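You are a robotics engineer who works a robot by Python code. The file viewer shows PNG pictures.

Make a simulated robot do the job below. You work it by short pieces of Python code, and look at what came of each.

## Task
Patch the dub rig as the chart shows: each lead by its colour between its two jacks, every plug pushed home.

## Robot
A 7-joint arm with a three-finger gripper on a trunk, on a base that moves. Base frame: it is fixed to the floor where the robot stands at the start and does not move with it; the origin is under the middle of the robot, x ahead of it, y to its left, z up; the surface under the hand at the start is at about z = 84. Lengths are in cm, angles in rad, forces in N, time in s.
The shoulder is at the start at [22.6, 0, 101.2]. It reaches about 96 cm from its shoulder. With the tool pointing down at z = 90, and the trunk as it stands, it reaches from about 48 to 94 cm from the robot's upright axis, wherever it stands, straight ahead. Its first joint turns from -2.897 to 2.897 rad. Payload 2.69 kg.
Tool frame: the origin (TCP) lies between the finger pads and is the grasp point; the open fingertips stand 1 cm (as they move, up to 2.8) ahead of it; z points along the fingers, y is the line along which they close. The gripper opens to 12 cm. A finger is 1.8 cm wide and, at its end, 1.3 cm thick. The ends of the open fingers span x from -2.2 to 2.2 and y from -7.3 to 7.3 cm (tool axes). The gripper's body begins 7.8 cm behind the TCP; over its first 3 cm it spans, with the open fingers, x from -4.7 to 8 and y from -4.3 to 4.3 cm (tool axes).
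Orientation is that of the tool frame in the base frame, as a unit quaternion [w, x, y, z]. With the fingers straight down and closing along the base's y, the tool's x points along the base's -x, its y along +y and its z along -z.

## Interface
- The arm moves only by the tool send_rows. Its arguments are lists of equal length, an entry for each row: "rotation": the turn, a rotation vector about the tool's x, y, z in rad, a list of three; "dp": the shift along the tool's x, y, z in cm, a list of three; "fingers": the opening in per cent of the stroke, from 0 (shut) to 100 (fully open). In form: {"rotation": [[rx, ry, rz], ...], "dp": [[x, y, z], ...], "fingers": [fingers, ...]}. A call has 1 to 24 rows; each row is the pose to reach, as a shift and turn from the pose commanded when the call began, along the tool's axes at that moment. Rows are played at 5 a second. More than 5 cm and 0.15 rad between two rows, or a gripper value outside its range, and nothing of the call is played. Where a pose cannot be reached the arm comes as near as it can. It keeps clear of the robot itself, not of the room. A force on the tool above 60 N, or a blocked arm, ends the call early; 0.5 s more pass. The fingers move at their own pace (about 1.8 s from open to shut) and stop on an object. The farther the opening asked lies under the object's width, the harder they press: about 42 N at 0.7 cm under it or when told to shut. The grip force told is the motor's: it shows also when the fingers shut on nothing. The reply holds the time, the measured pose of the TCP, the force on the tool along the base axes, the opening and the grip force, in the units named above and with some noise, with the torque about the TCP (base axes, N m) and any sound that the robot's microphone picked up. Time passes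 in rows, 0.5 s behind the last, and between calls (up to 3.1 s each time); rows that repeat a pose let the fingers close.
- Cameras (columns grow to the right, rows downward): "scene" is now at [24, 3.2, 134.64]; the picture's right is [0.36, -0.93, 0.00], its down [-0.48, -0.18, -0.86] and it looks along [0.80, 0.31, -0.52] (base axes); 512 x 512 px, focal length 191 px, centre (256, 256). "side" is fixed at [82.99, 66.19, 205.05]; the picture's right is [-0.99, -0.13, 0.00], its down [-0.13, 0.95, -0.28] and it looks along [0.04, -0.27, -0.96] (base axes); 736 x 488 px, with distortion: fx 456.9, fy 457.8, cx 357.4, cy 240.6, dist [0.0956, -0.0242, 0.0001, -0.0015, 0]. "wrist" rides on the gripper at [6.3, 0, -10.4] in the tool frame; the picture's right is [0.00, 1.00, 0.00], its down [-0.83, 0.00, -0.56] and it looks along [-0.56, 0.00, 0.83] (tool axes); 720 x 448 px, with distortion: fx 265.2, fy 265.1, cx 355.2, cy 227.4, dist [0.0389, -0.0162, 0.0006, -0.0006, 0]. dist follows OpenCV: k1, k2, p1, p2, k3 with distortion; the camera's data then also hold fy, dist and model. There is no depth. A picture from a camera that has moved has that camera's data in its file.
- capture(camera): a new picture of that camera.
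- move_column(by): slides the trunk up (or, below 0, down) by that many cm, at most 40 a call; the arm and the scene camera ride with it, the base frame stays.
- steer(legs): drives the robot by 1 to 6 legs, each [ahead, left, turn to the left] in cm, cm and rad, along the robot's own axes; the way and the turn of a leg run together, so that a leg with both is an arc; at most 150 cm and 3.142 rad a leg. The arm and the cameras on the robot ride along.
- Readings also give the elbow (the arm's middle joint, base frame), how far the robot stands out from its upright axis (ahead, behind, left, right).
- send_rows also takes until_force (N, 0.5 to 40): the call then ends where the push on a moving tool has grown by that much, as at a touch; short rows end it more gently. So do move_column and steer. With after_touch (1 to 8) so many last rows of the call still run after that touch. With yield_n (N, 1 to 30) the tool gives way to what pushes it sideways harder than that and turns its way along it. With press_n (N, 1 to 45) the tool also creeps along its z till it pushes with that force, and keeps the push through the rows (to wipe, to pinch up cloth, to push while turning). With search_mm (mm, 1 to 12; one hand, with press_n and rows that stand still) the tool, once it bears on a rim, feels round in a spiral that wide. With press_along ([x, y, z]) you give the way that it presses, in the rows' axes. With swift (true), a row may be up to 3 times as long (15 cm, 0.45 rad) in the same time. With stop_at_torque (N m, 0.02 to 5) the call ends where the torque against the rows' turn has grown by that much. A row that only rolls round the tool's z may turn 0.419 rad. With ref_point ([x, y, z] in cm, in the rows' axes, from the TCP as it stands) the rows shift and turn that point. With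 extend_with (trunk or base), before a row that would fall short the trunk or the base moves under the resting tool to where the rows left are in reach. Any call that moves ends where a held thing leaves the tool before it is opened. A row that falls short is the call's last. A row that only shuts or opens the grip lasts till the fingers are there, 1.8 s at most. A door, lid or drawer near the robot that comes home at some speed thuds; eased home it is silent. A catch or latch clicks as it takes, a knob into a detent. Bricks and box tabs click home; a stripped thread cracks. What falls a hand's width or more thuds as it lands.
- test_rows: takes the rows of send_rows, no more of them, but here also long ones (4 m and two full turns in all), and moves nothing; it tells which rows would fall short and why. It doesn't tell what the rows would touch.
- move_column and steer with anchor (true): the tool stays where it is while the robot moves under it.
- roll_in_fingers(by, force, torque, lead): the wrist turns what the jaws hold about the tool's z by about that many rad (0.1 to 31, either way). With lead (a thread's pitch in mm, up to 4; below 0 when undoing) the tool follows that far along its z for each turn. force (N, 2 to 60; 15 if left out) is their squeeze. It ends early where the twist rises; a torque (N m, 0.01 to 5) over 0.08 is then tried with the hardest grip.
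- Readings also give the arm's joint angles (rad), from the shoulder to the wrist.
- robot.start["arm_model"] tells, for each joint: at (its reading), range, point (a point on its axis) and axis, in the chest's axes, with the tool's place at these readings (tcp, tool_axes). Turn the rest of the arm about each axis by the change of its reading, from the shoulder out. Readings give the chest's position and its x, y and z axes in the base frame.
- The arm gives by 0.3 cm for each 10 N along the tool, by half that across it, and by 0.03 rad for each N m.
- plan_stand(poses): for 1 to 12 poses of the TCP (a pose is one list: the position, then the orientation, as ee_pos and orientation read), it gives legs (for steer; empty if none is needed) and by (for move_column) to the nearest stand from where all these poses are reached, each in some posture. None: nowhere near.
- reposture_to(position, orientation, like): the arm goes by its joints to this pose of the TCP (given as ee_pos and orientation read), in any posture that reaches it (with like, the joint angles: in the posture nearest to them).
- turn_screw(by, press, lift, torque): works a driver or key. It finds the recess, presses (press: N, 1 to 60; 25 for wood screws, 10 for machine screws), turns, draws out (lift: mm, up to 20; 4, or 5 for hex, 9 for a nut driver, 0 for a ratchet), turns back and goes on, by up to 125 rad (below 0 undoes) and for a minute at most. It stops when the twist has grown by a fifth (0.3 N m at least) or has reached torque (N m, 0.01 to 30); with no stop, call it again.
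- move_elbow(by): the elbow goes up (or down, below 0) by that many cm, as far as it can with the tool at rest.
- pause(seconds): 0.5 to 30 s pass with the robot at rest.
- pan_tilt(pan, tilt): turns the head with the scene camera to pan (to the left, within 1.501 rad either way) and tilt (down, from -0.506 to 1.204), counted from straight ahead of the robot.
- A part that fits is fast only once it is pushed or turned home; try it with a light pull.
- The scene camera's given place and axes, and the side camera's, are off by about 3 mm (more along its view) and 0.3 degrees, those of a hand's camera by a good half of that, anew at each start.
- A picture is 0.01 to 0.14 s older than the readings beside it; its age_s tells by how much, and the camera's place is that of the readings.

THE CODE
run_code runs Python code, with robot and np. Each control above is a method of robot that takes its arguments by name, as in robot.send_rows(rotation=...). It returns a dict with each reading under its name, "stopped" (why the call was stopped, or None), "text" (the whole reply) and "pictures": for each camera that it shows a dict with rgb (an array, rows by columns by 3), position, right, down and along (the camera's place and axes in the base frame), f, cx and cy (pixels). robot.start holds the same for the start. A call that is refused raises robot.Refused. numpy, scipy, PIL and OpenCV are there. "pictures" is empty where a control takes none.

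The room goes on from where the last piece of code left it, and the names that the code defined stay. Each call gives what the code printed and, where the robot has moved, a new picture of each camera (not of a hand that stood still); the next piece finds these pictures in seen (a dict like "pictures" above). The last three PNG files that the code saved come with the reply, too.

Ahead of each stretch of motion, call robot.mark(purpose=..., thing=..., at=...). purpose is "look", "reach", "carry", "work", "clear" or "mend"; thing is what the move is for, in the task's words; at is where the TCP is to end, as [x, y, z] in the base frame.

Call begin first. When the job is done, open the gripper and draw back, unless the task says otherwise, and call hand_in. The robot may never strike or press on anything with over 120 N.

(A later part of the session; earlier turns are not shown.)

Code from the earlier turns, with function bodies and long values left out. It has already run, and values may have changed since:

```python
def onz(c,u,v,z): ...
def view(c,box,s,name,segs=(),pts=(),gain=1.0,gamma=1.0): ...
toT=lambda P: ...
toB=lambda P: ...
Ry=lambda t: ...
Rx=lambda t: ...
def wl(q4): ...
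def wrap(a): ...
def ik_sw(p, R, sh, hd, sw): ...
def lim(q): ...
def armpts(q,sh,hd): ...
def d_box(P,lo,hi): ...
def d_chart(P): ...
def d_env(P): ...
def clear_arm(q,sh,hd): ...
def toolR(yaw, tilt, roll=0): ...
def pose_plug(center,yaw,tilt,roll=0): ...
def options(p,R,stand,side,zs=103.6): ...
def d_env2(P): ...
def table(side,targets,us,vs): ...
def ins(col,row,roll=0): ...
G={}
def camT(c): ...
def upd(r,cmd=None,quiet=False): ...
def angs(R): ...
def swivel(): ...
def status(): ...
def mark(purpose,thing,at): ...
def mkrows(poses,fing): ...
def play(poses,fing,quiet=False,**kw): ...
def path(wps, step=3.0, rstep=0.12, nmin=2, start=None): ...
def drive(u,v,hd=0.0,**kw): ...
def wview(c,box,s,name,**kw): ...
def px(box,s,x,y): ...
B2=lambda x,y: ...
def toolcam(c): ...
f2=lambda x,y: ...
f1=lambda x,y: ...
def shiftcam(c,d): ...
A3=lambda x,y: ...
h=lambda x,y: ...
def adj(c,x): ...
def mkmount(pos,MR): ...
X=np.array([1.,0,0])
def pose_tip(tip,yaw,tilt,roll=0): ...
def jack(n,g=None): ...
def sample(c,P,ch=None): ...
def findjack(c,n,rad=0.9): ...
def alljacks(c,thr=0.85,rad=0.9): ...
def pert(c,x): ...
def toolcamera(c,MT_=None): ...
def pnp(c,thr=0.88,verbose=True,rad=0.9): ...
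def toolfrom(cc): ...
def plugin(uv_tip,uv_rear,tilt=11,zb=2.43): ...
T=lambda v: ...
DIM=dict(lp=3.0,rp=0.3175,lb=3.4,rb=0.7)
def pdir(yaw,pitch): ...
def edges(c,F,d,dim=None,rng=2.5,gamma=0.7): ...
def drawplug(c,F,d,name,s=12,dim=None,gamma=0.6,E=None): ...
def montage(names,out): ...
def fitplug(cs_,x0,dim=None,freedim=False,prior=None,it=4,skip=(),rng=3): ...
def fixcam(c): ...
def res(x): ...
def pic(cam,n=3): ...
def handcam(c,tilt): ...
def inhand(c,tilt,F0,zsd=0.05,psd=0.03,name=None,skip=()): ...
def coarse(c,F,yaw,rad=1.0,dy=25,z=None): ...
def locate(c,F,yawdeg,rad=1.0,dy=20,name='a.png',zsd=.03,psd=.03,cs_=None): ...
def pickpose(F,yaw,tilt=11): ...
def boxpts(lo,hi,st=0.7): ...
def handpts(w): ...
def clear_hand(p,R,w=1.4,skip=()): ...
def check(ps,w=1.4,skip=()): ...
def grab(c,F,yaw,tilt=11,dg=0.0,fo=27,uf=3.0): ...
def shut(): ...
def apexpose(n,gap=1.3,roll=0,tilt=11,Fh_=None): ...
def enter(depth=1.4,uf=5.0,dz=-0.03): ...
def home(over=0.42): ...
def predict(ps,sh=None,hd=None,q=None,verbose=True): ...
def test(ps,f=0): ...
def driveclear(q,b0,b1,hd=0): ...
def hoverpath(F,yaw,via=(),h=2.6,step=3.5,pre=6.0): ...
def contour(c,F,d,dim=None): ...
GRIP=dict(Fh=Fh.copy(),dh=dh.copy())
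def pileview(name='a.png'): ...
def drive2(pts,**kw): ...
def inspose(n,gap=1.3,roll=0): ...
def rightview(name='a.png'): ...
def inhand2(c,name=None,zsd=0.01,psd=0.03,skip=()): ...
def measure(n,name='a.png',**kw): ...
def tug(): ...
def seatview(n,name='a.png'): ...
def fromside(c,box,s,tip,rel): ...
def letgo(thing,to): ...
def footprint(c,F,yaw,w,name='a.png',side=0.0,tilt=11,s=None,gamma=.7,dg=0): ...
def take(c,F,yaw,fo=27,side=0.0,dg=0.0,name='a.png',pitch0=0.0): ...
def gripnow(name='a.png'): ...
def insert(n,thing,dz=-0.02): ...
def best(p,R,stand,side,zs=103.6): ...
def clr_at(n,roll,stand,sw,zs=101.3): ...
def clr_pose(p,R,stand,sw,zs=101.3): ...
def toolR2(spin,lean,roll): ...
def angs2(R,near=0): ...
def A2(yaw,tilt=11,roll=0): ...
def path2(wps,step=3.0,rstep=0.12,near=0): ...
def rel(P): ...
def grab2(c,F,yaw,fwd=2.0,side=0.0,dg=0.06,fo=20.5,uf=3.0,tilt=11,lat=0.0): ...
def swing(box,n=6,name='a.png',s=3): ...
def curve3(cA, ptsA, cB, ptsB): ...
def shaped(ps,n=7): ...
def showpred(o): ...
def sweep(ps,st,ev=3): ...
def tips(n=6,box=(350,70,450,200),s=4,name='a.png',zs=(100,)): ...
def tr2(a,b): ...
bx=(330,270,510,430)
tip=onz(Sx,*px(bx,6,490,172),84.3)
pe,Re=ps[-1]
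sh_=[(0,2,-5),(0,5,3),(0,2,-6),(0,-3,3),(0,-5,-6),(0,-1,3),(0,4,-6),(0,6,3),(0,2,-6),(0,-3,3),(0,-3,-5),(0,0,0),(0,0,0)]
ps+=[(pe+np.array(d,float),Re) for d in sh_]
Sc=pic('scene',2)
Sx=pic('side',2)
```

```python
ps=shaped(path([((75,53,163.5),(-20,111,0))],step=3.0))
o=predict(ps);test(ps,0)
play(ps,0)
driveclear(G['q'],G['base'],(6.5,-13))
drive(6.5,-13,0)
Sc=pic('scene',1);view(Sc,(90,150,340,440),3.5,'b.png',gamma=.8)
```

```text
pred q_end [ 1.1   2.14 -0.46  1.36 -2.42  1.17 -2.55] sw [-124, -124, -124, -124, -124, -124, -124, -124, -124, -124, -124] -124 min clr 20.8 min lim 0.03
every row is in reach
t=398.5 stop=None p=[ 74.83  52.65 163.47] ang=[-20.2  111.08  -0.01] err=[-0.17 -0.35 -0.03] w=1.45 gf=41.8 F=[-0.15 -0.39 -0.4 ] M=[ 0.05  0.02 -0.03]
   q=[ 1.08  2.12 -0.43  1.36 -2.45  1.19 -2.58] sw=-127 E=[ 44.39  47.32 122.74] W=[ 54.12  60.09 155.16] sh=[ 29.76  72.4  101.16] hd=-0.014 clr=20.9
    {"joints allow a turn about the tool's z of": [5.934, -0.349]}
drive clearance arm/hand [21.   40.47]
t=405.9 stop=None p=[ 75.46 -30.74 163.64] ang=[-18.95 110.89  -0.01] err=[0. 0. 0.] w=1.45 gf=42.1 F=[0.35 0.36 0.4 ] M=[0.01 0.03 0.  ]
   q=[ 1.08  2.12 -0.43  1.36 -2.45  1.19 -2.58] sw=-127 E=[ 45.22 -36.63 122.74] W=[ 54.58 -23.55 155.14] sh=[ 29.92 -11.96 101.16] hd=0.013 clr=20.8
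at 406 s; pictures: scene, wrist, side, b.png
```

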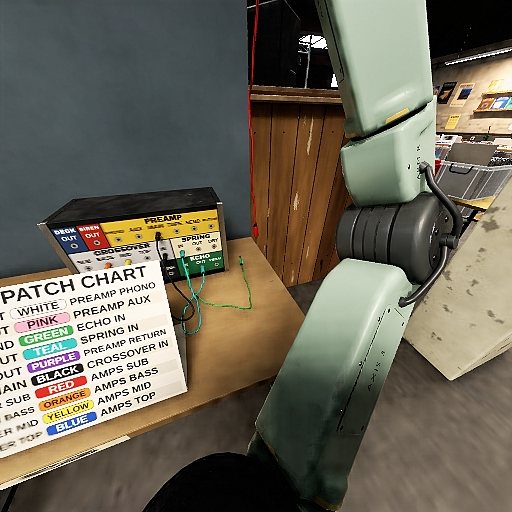

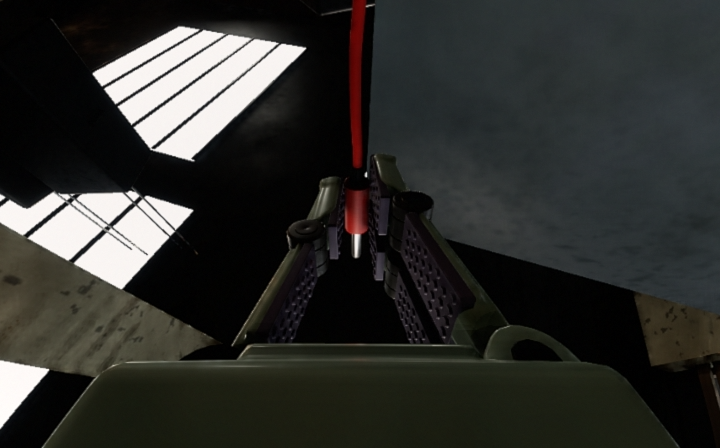

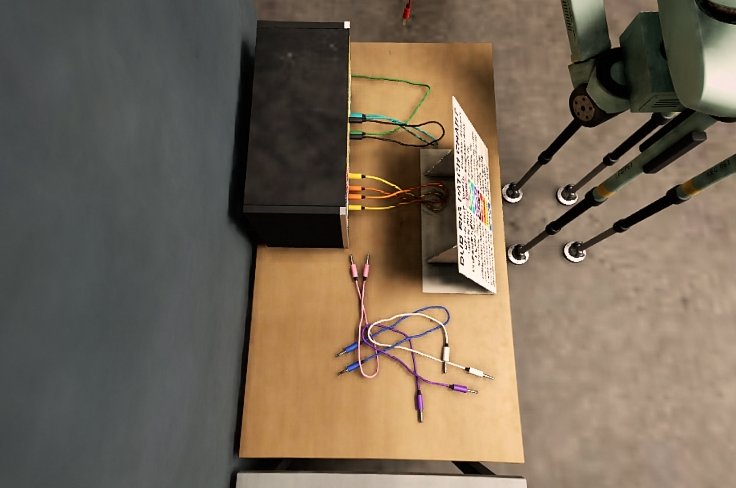

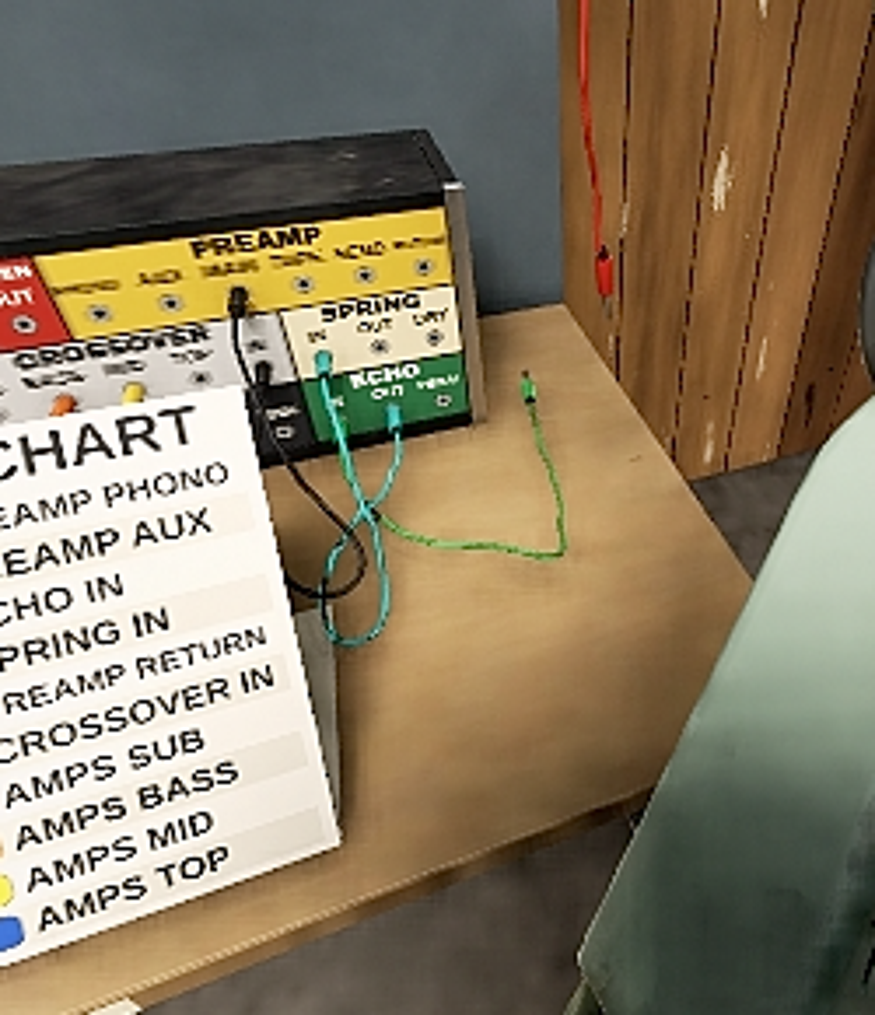

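```python
ps1=shaped(path([((62.5,-33,152),(-33,98,0))],step=3.2))
ps2=path([((62,-32.5,145),(-32,90,0)),((63,-27,139),(-24,80,0)),((67,-20,131),(-10,65,0)),((71,-14,124),(2,52,0))],step=2.6,start=(ps1[-1][0],(-33,98,0)))
ps=ps1+ps2
print(len(ps1),len(ps2));check(ps);o=predict(ps);showpred(o);test(ps,0)
```

```text
13 16
n 29 {'wrist-chart': 33.2}
pred q_end [ 1.    1.8  -0.48  2.04 -1.68  1.97 -2.2 ] sw [-127, -127, -127, -127, -127, -123, -120, -120] -120 min clr 19.0 min lim 0.02
sw [-127, -127, -127, -127, -127, -127, -127, -127, -127, -127, -127, -127, -127, -127, -127, -127, -127, -127, -126, -124, -123, -121, -121, -121, -120, -120, -120, -120, -120]
clr [20.8, 20.8, 20.8, 20.8, 20.8, 20.8, 20.8, 20.8, 20.8, 20.8, 20.8, 20.8, 20.8, 20.8, 20.8, 20.8, 20.8, 20.8, 20.8, 20.8, 20.8, 20.8, 20.8, 20.7, 20.5, 20.2, 19.7, 19.2, 19.0]
q5 [-2.4, -2.4, -2.4, -2.4, -2.4, -2.4, -2.4, -2.4, -2.4, -2.4, -2.3, -2.3, -2.3, -2.3, -2.3, -2.2, -2.2, -2.1, -2.1, -2.0, -1.9, -1.9, -1.8, -1.8, -1.7, -1.7, -1.7, -1.7, -1.7]
lim [0.04, 0.05, 0.05, 0.07, 0.08, 0.09, 0.11, 0.12, 0.13, 0.13, 0.13, 0.14, 0.14, 0.15, 0.17, 0.18, 0.13, 0.08, 0.05, 0.03, 0.02, 0.03, 0.03, 0.02, 0.04, 0.04, 0.03, 0.04, 0.04]
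every row is in reach
every row is in reach
at 410 s; pictures: scene, wrist, side
```

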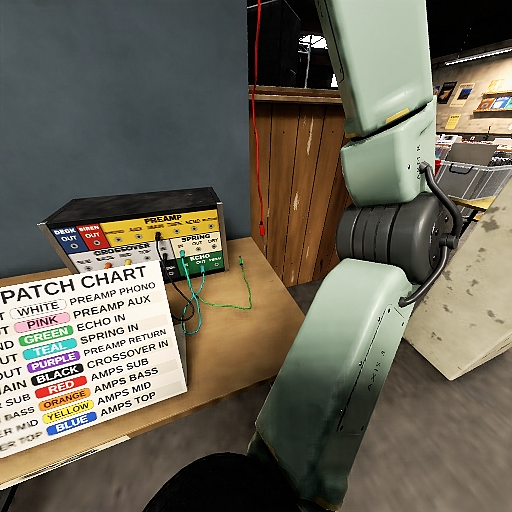

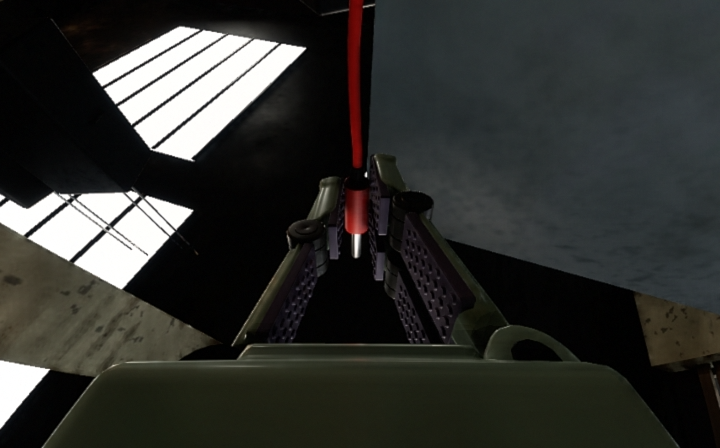

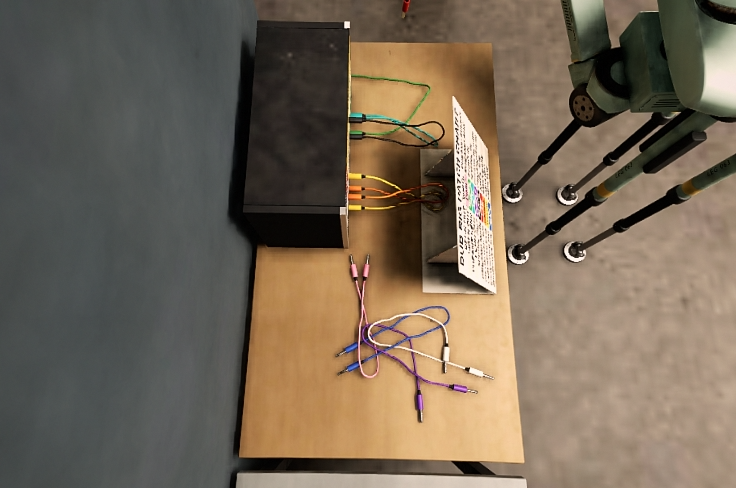

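```python
ps1=shaped(path([((62.5,-31.5,152),(-32,98,0))],step=3.2))
ps2=path([((62,-31,145),(-31,90,0)),((62.7,-26,139.5),(-24,80,0)),((65.5,-19,132),(-11,67,0)),((68,-14,126),(0,56,0))],step=2.6,start=(ps1[-1][0],(-32,98,0)))
play(ps1,0,quiet=True);play(ps2,0)
segs=[((u_,-42,84),(u_,10,84),(0,255,255)) for u_ in (60,70,80,90)]+[((52,v_,84),(93,v_,84),(0,255,255)) for v_ in (-40,-30,-20,-10,0)]
Sc=pic('scene',3);Sx=pic('side',3)
view(Sx,(335,30,505,220),5,'a.png',gamma=.8)
view(Sc,(120,200,330,420),4.5,'b.png',segs,gamma=.8)
```

```text
t=419.7 stop=None p=[ 68.06 -13.99 125.87] ang=[-0.3  56.16 -0.03] err=[ 0.06  0.01 -0.13] w=1.45 gf=42.2 F=[ 0.04  0.3  -0.4 ] M=[-0.   -0.02 -0.01]
   q=[ 1.29  1.97 -0.49  2.09 -1.5   1.72 -2.13] sw=-100 E=[ 40.86 -42.23 117.78] W=[ 48.63 -13.97 138.98] sh=[ 30.14 -11.99 101.08] hd=0.013 clr=20.6
    {"joints allow a turn about the tool's z of": [2.094, -0.873]}
at 420 s; pictures: scene, wrist, side, a.png, b.png
```

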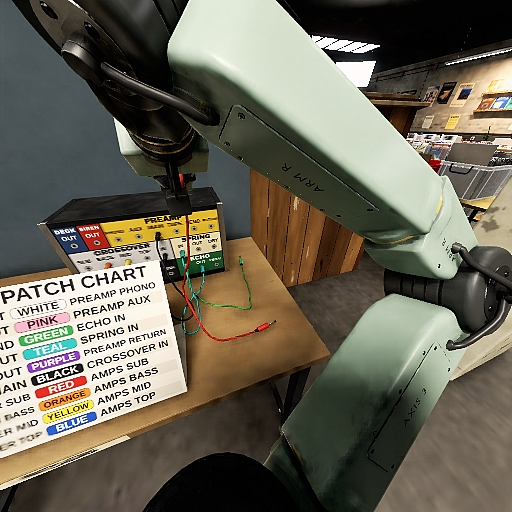

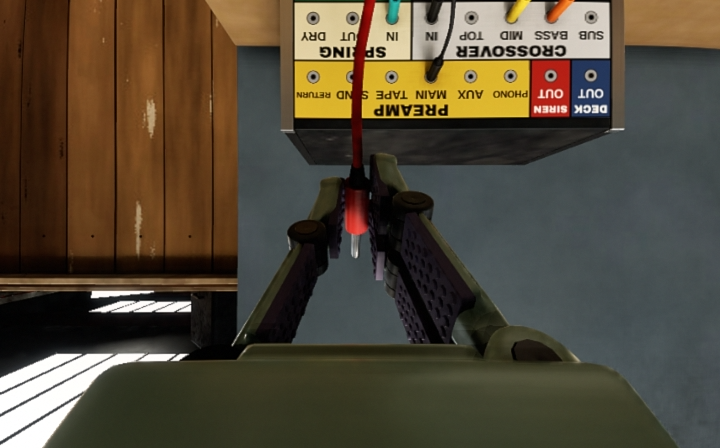

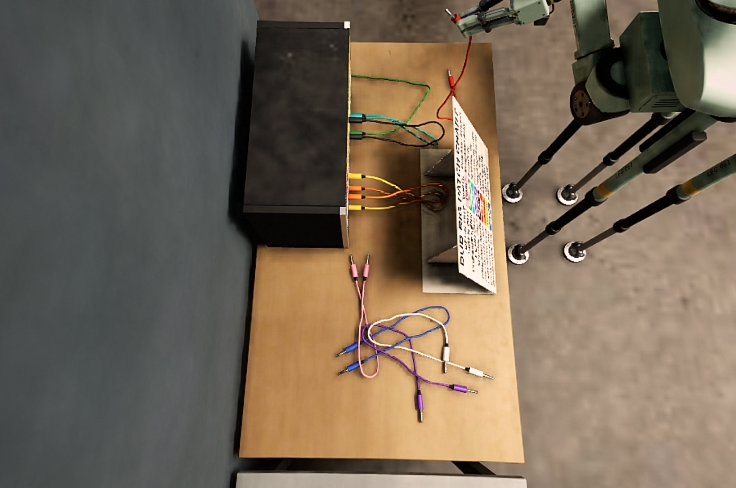

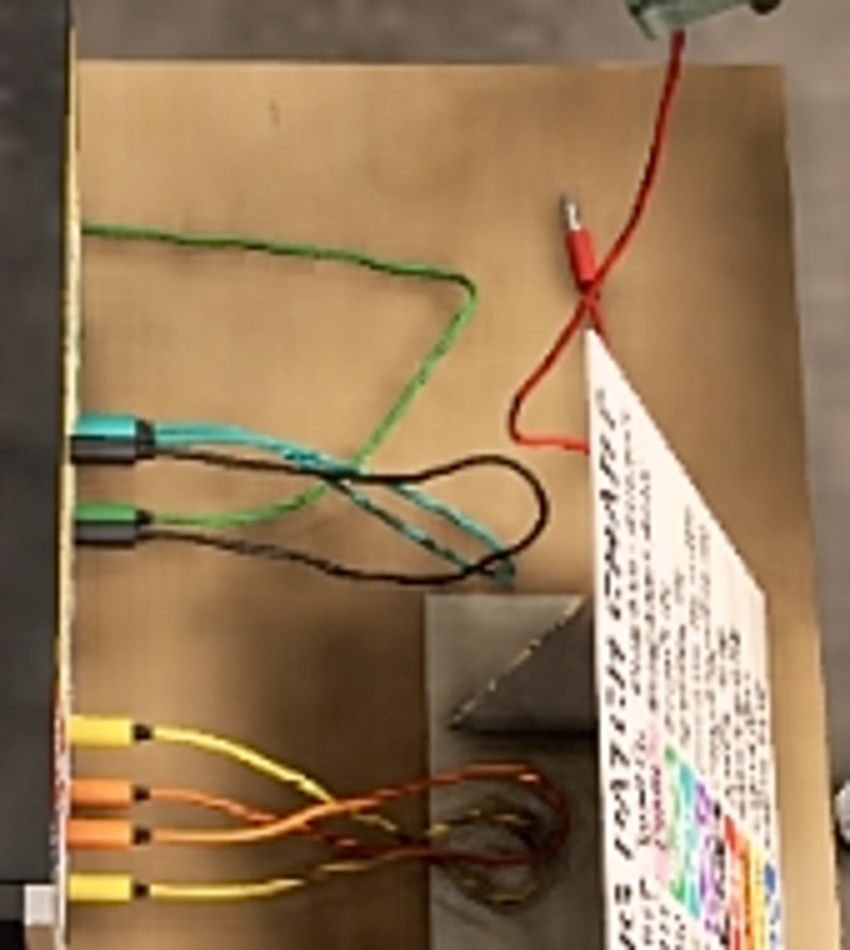

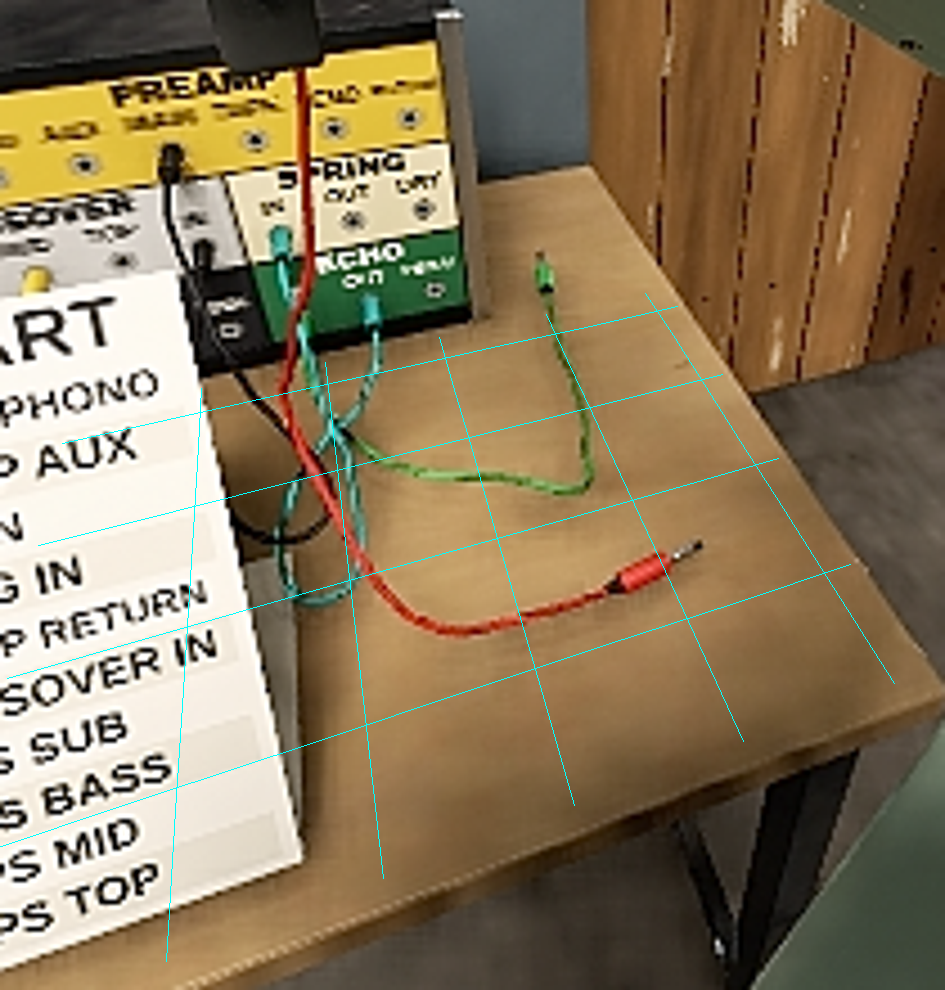

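```python
drive(16.5,-16,0)
for roll in (-4,-2,0,2,4):
    p_,a_=inspose('b4',0,roll);R_=toolR(*np.radians(a_))
    print(roll,{k:round(float(v),1) for k,v in clear_hand(p_+[3,0,0],R_,1.45).items() if v<2.5},{k:round(float(v),1) for k,v in clear_hand(p_+[3,0,0],R_,2.4).items() if v<2.5})
pt,at=inspose('b4',1.7,0)
wps=[((80.5,-9,120),(4,42,0)),((84,0,113),(3,24,0)),((85.4,2.2,104),(0,14,0)),((85.6,2.2,97),(0,12,0)),(pt,at)]
ps=path(wps,step=2.8);check(ps);o=predict(ps);showpred(o);test(ps,0)
```

```text
t=421.2 stop=None p=[ 76.86 -18.66 125.76] ang=[-1.13 56.26  0.05] err=[0. 0. 0.] w=1.45 gf=42.0 F=[-0.24  0.53 -0.7 ] M=[-0.   -0.01  0.01]
   q=[ 1.3   1.97 -0.49  2.09 -1.5   1.72 -2.13] sw=-100 E=[ 49.06 -46.15 117.79] W=[ 57.23 -17.96 138.94] sh=[ 38.8  -15.75 101.09] hd=0.000 clr=14.7
-4 {'rig': 0.2, 'm5': 0.9, 't5': 0.3, 'm3': 2.2} {'rig': 0.2, 'm5': 0.8, 't5': 0.3, 'b3': 2.4, 'm3': 2.0}
-2 {'rig': 0.2, 'm5': 1.2, 't5': 0.4, 'm3': 1.9} {'rig': 0.2, 'm5': 1.1, 't5': 0.4, 'b3': 2.4, 'm3': 1.7}
0 {'rig': 0.2, 'm5': 1.6, 't5': 0.7, 'm3': 1.5} {'rig': 0.2, 'm5': 1.4, 't5': 0.7, 'b3': 2.4, 'm3': 1.4}
2 {'rig': 0.2, 'm5': 1.9, 't5': 1.1, 'm3': 1.2} {'rig': 0.2, 'm5': 1.7, 't5': 1.1, 'b3': 2.4, 'm3': 1.1}
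4 {'rig': 0.2, 'm5': 2.2, 't5': 1.7, 'm3': 0.9} {'rig': 0.2, 'm5': 2.0, 't5': 1.7, 'b3': 2.4, 'm3': 0.8}
n 19 {'rig': (4.9, 18), 'chart': (5.6, 14), 'm5': (3.5, 18), 't5': (2.9, 15), 'b3': (3.0, 18), 'm3': (2.7, 16), 'wrist-chart': 12.0}
pred q_end [ 0.59  1.88 -1.45  1.9  -1.44  1.53 -1.81] sw [-98, -88, -79, -79, -79, -79, -79] -79 min clr 3.7 min lim 0.02
sw [-98, -95, -91, -88, -85, -82, -79, -79, -79, -79, -79, -79, -79, -79, -79, -79, -79, -79, -79]
clr [14.7, 14.7, 14.7, 14.7, 14.7, 14.7, 14.7, 14.7, 14.7, 14.2, 12.7, 11.2, 9.7, 8.3, 7.0, 5.7, 4.5, 3.9, 3.7]
q5 [-1.5, -1.5, -1.4, -1.4, -1.4, -1.4, -1.3, -1.3, -1.3, -1.3, -1.3, -1.3, -1.3, -1.3, -1.3, -1.3, -1.4, -1.4, -1.4]
lim [0.19, 0.17, 0.14, 0.12, 0.09, 0.06, 0.02, 0.02, 0.03, 0.04, 0.07, 0.09, 0.12, 0.15, 0.18, 0.21, 0.24, 0.27, 0.28]
every row is in reach
at 422 s; pictures: scene, wrist, side
```

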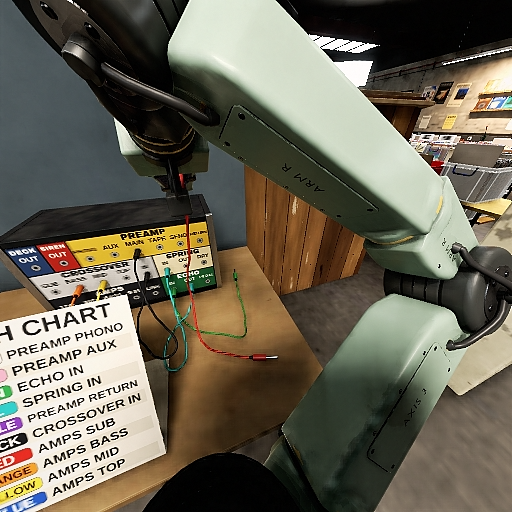

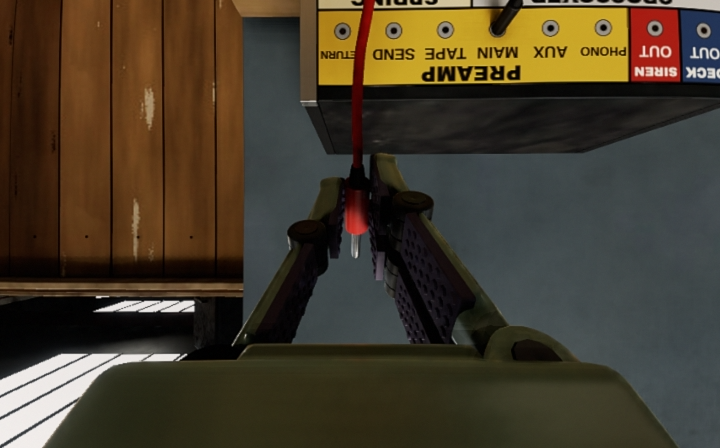

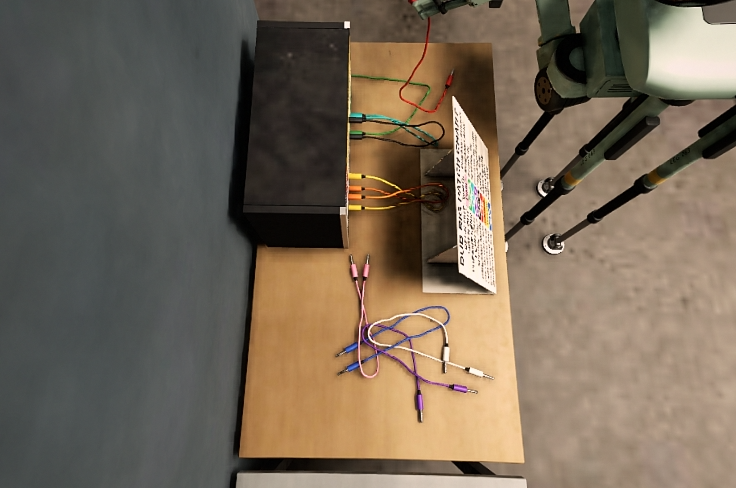

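```python
pt,at=inspose('b4',1.7,2)
ps=path([((80.5,-9,120),(4,42,0)),((84,0,113),(3,24,1)),((85.4,2.3,104),(0,14,2)),((85.6,2.3,98),(0,12,2))],step=2.8)
play(ps,0)
Sc=pic('scene',3);Sx=pic('side',3)
view(Sx,(335,30,505,220),5,'a.png',gamma=.8)
view(Sc,(100,220,310,420),4.5,'b.png',gamma=.8)
```

```text
t=425.9 stop=None p=[85.51  2.44 98.14] ang=[ 0.13 12.42  1.91] err=[-0.09  0.14  0.14] w=1.45 gf=41.6 F=[ 0.42  0.15 -0.2 ] M=[-0.01  0.02 -0.02]
   q=[ 0.55  1.92 -1.31  1.81 -1.39  1.71 -1.84] sw=-83 E=[ 69.23 -30.41 114.06] W=[ 80.46   3.25 121.11] sh=[ 38.82 -15.76 101.05] hd=0.000 clr=5.7
    {"joints allow a turn about the tool's z of": [4.887, -1.047]}
at 426 s; pictures: scene, wrist, side, a.png, b.png
```

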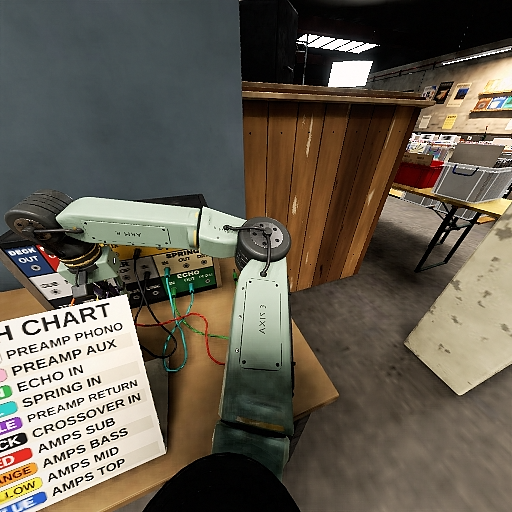

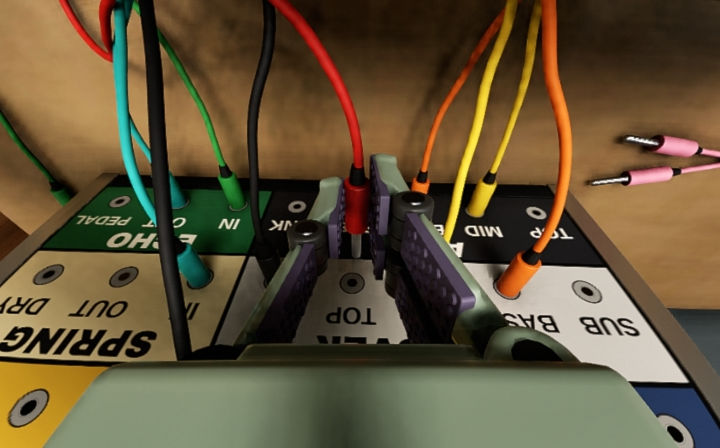

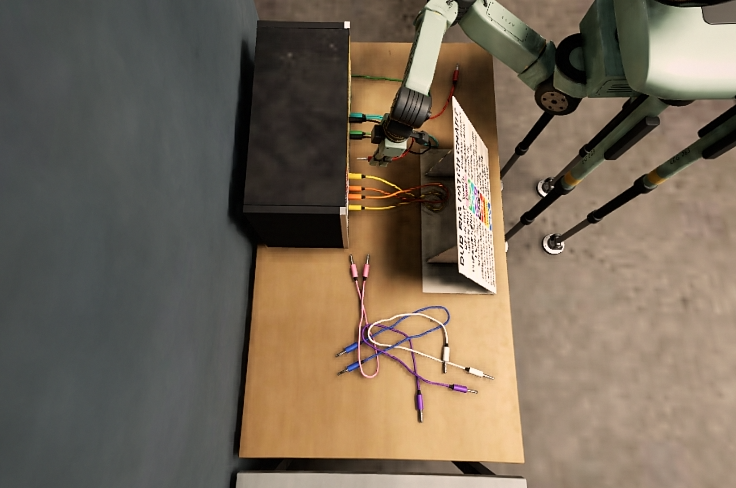

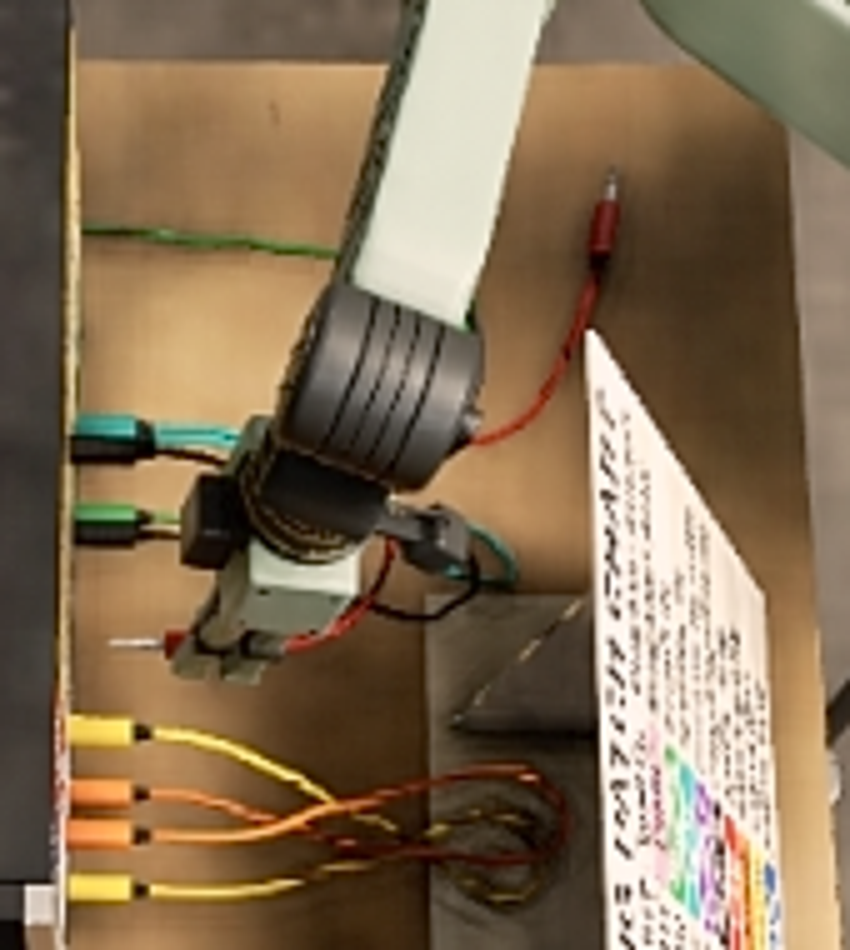

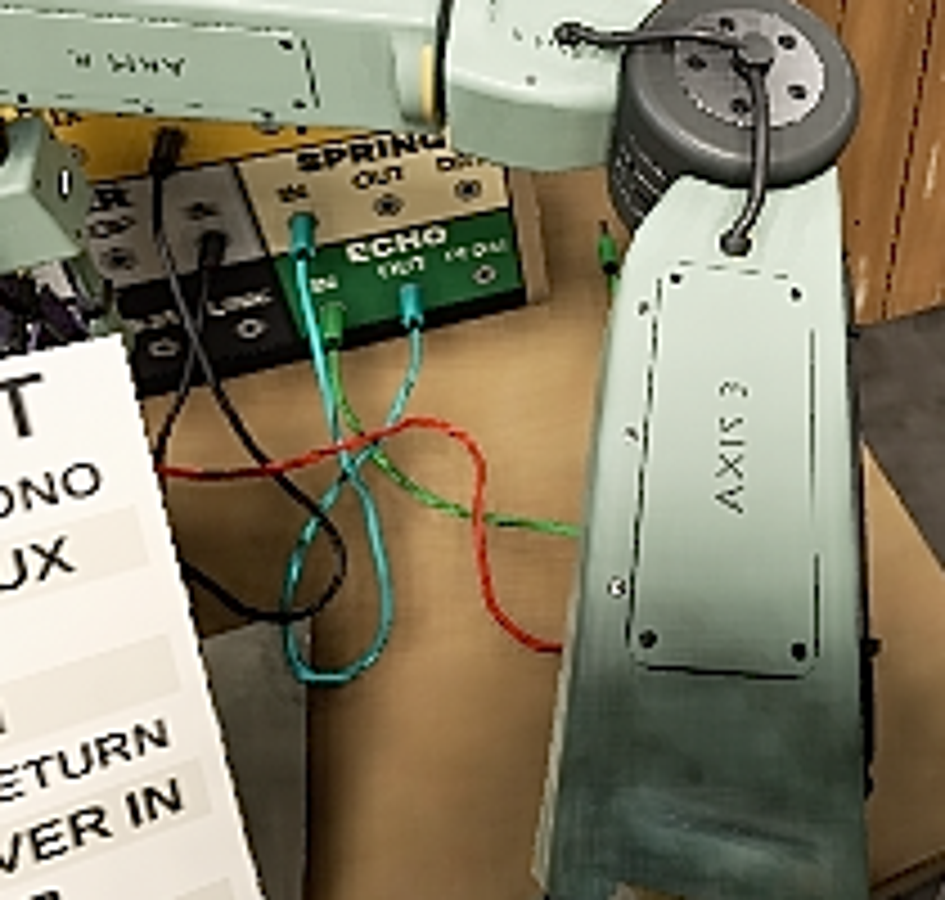

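```python
at=(0,at[1]+0.4,2);R_=toolR(*np.radians(at));pt=jack('b4')-1.7*X-R_@(GRIP['Fh']+DIM['lp']*GRIP['dh'])
ps=path([(pt,at)],step=2.2);check(ps)
play(ps,0)
measure('b4',skip=('bs',))
```

```text
n 5 {'rig': (5.0, 4), 'm5': (3.7, 1), 't5': (3.1, 0), 'b3': (3.0, 4), 'm3': (2.6, 1), 'wrist-chart': 11.8}
t=427.2 stop=None p=[85.73  2.4  91.06] ang=[ 0.13 12.42  1.91] err=[-0.04  0.13  0.31] w=1.45 gf=41.7 F=[ 0.1  -0.01  0.6 ] M=[-0.01 -0.01 -0.03]
   q=[ 0.56  1.83 -1.42  1.9  -1.49  1.61 -1.79] sw=-83 E=[ 70.04 -31.2  110.83] W=[ 80.6    3.26 113.85] sh=[ 38.82 -15.75 101.05] hd=0.000 clr=3.3
    {"joints allow a turn about the tool's z of": [4.712, -1.222]}
pnp ['b1', 'b4', 'b8', 'm1', 'm7'] corr [ 0.06 -0.03  0.03] [-0.06 -0.16 -0.03] rms px 0.07
in hand: F [-2.59 -0.03  2.91] yaw,pitch [-0.62  0.14] was [-2.56 -0.01  2.9 ] [ 0.06 -0.87] rms 0.13
tool [85.57  2.56 90.83] [ 0.55 12.55  1.67] jack-apex [ 1.85 -0.31 -0.17] plug yaw,pitch [-0.02  1.71]
at 428 s; pictures: scene, wrist, side, a.png
```

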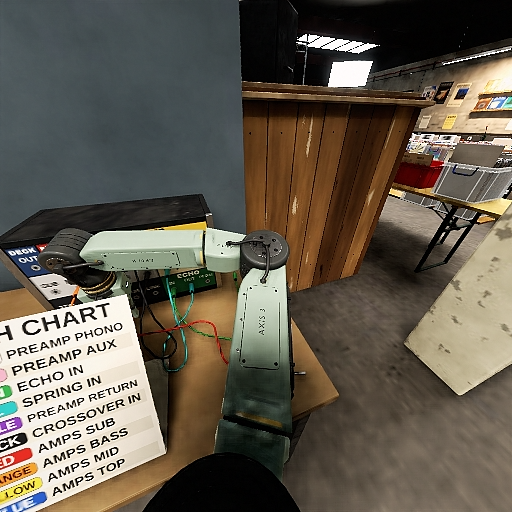

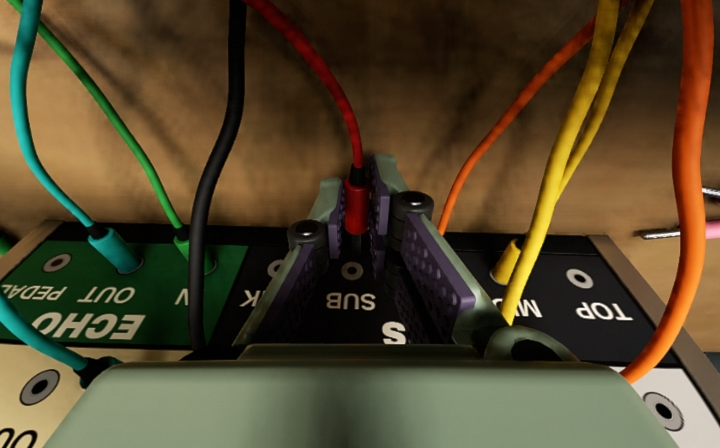

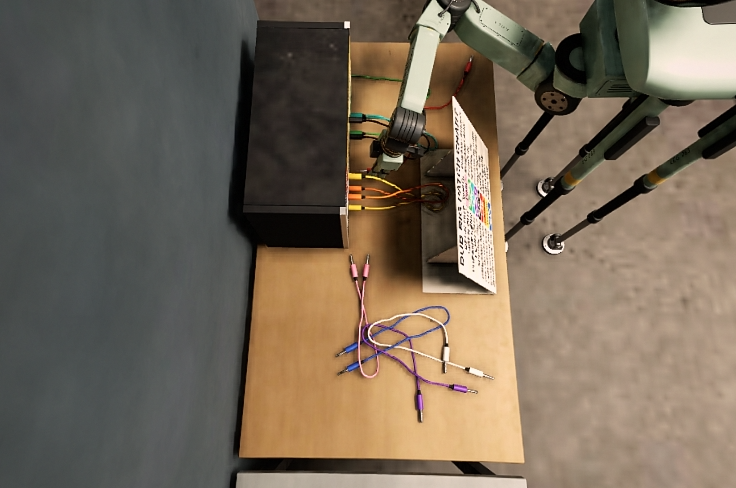

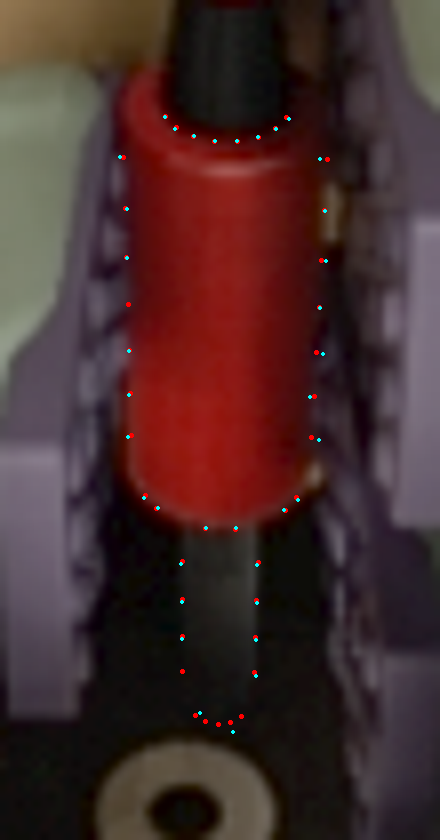

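```python
insert('b4','red lead, first plug into AMPS SUB',dz=0.02)
status()
Sx=pic('side',4);view(Sx,(335,30,505,220),5,'b.png',gamma=.8);view(Sx,(320,245,510,430),6,'c.png',gamma=.8)
```

```text
enter: stopped None depth 1.1 F [-1.4   0.07  0.5 ] M [0.03 0.03 0.06] None
home: stopped None short -0.13 F [-11.32  -1.16   1.7 ] M [-0.02  0.19 -0.04] heard snap
tug: F [ 2.35 -0.58  1.9 ] moved -0.03 None
barrel front - jack [0.08 0.02 0.01]
t=432.8 stop=None p=[90.69  2.15 90.83] ang=[ 0.14 12.43  1.8 ] err=[0.24 0.19 0.24] w=1.45 gf=41.9 F=[ 2.35 -0.58  1.9 ] M=[-0.02  0.04 -0.01]
   q=[ 0.52  1.82 -1.45  1.74 -1.52  1.6  -1.91] sw=-83 E=[ 70.76 -30.05 110.3 ] W=[ 85.58   2.77 113.83] sh=[ 38.84 -15.77 101.05] hd=-0.004 clr=2.1
    {"joints allow a turn about the tool's z of": [4.887, -1.047]}
at 433 s; pictures: scene, wrist, side, a.png, b.png, c.png
```

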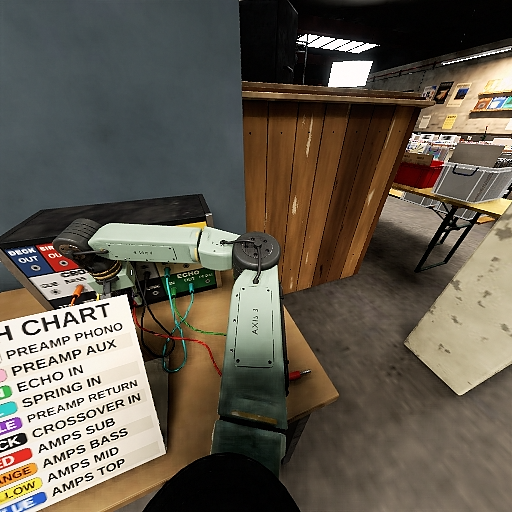

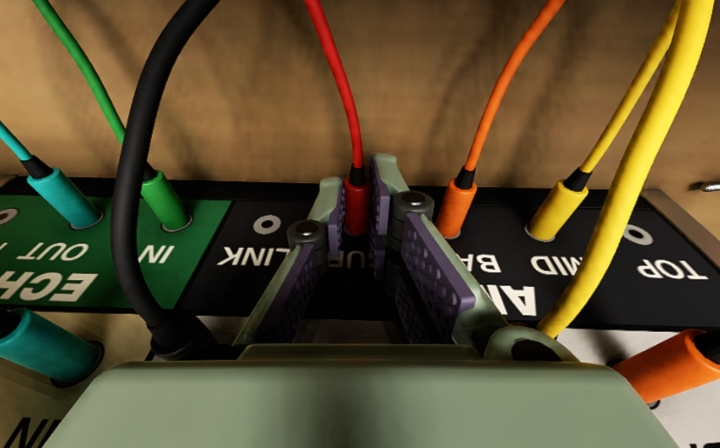

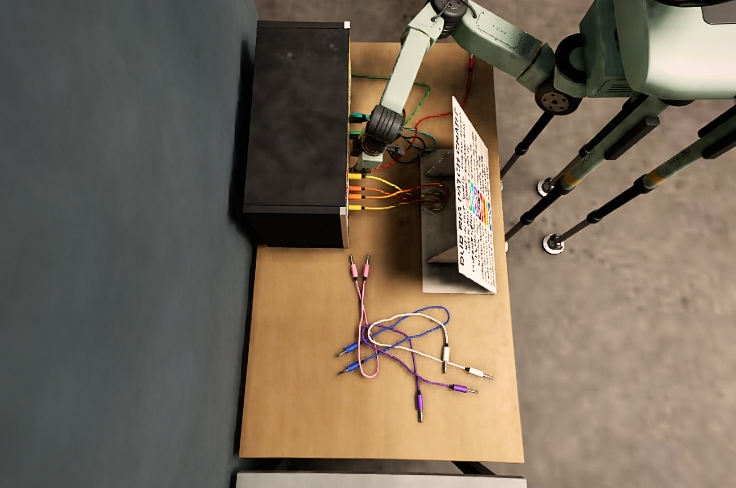

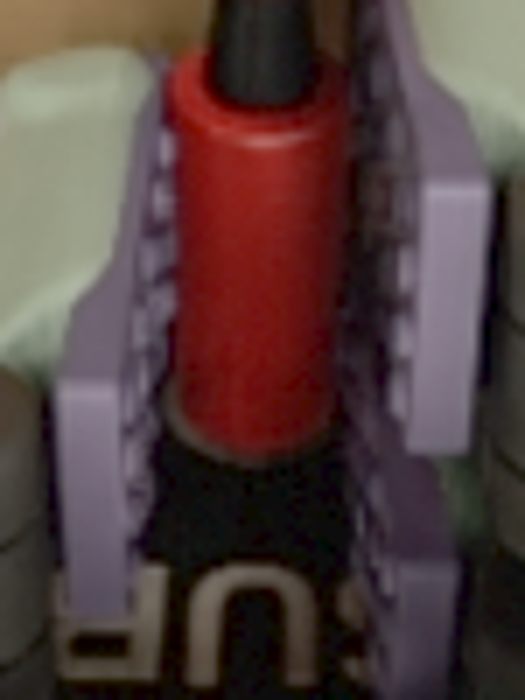

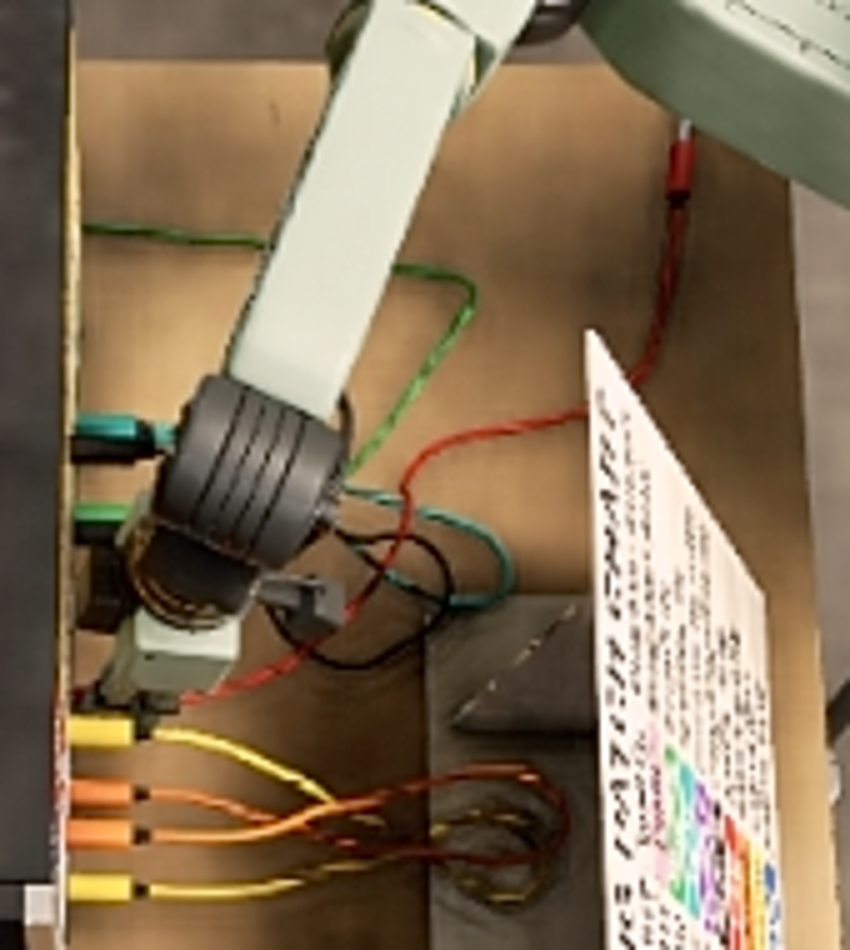

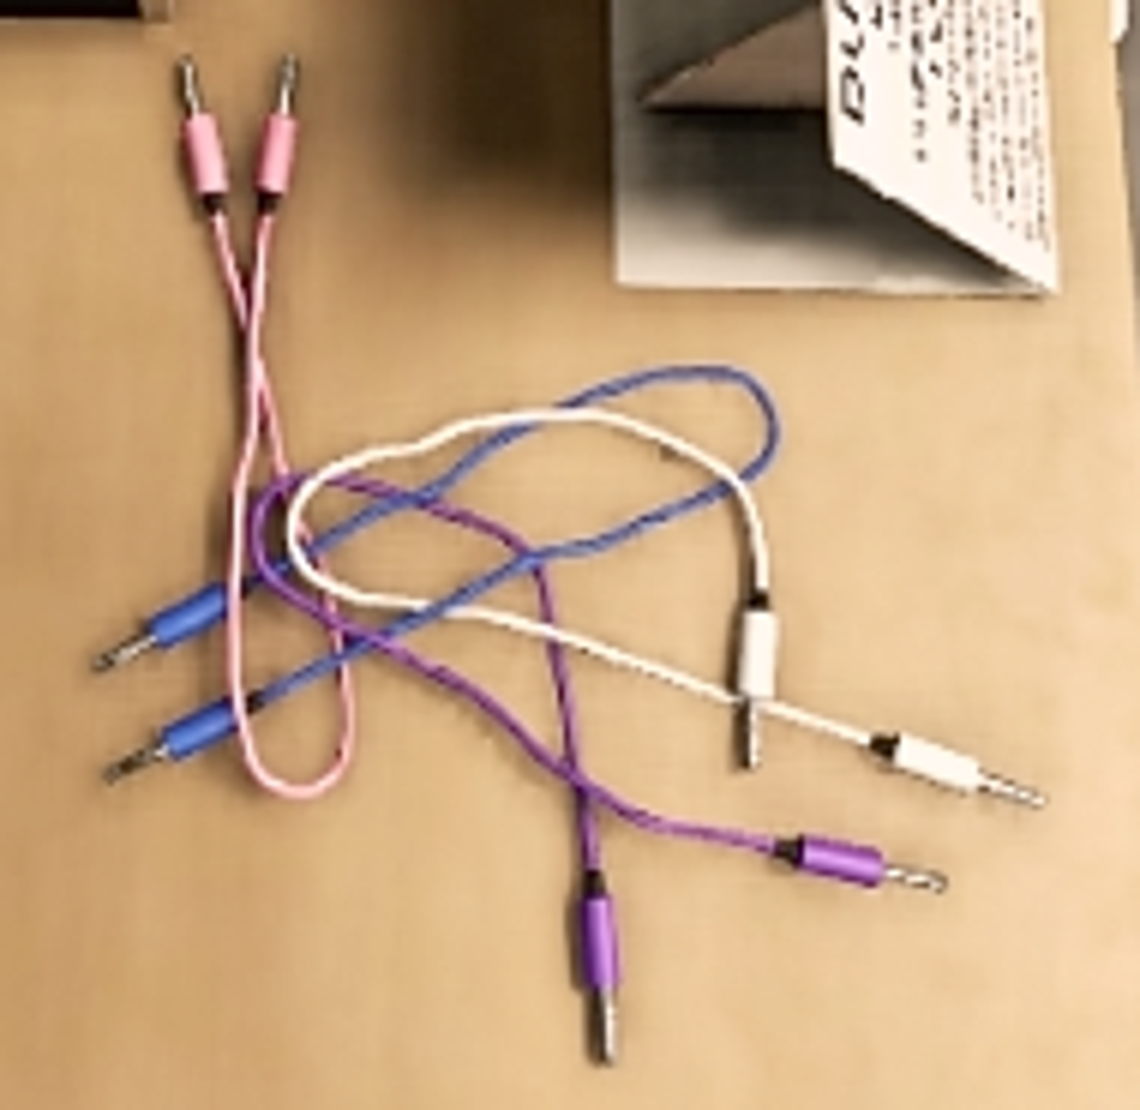

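```python
bx=(325,330,385,385);view(Sx,bx,16,'a.png',gamma=.8)
b0=(320,245,510,430)
FB,yB=fromside(Sx,b0,6,(106,775),(265,698));print(FB,yB)
FBu,yBu=fromside(Sx,b0,6,(96,665),(252,580));print(FBu,yBu)
def q_pose(p,R,stand,sw,zs=101.2):
    u,v,hd=stand;sh=np.array([u+22.6*np.cos(hd),v+22.6*np.sin(hd),zs])
    for q in ik_sw(np.array(p,float),R,sh,hd,np.radians(sw)):
        if q[1]>0 and q[5]>0: return q,round(float(clear_arm(q,sh,hd)),1)
    return None,None
for stand in [(12,62,0),(12,66,0),(12,70,0),(16,66,0),(16,72,0),(17,78,0),(17,86,0),(8,64,0)]:
    row=[]
    for sw in (-72,-85):
        for yy in (yB,yB-12):
            q,c=q_pose(*pickpose(FB,yy),stand,sw);row.append((round(float(q[6]),2),round(float(q[0]),2),c) if q is not None else None)
    print(stand,row)
```

```text
[92.9  55.06 84.66] 25.60656505540802
[93.47 50.48 84.66] 28.642020507235305
(12, 62, 0) [(-2.98, 1.05, 1.1), (-2.72, 1.04, 1.7), (-2.94, 1.05, -0.8), (-2.69, 1.04, -0.5)]
(12, 66, 0) [(-3.08, 1.1, 3.1), (-2.82, 1.1, 3.7), (-3.04, 1.11, 1.3), (-2.78, 1.1, 1.7)]
(12, 70, 0) [(3.11, 1.15, 5.2), (-2.91, 1.15, 5.8), (-3.13, 1.15, 3.6), (-2.88, 1.15, 4.1)]
(16, 66, 0) [(-3.03, 1.21, 2.1), (-2.76, 1.2, 2.7), (-2.98, 1.21, 0.1), (-2.73, 1.2, 0.5)]
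(16, 72, 0) [(3.1, 1.28, 5.4), (-2.92, 1.28, 6.0), (-3.14, 1.28, 3.7), (-2.88, 1.28, 4.1)]
(17, 78, 0) [(2.95, 1.35, 8.3), (-3.07, 1.36, 9.1), (3.0, 1.35, 7.0), (-3.03, 1.36, 7.6)]
(17, 86, 0) [(2.74, 1.37, 12.2), (3.0, 1.38, 13.0), (2.78, 1.37, 11.6), (3.04, 1.39, 12.3)]
(8, 64, 0) [(-3.09, 0.97, 3.4), (-2.83, 0.97, 4.0), (-3.06, 0.98, 1.8), (-2.8, 0.97, 2.2)]
at 433 s; pictures: a.png
```

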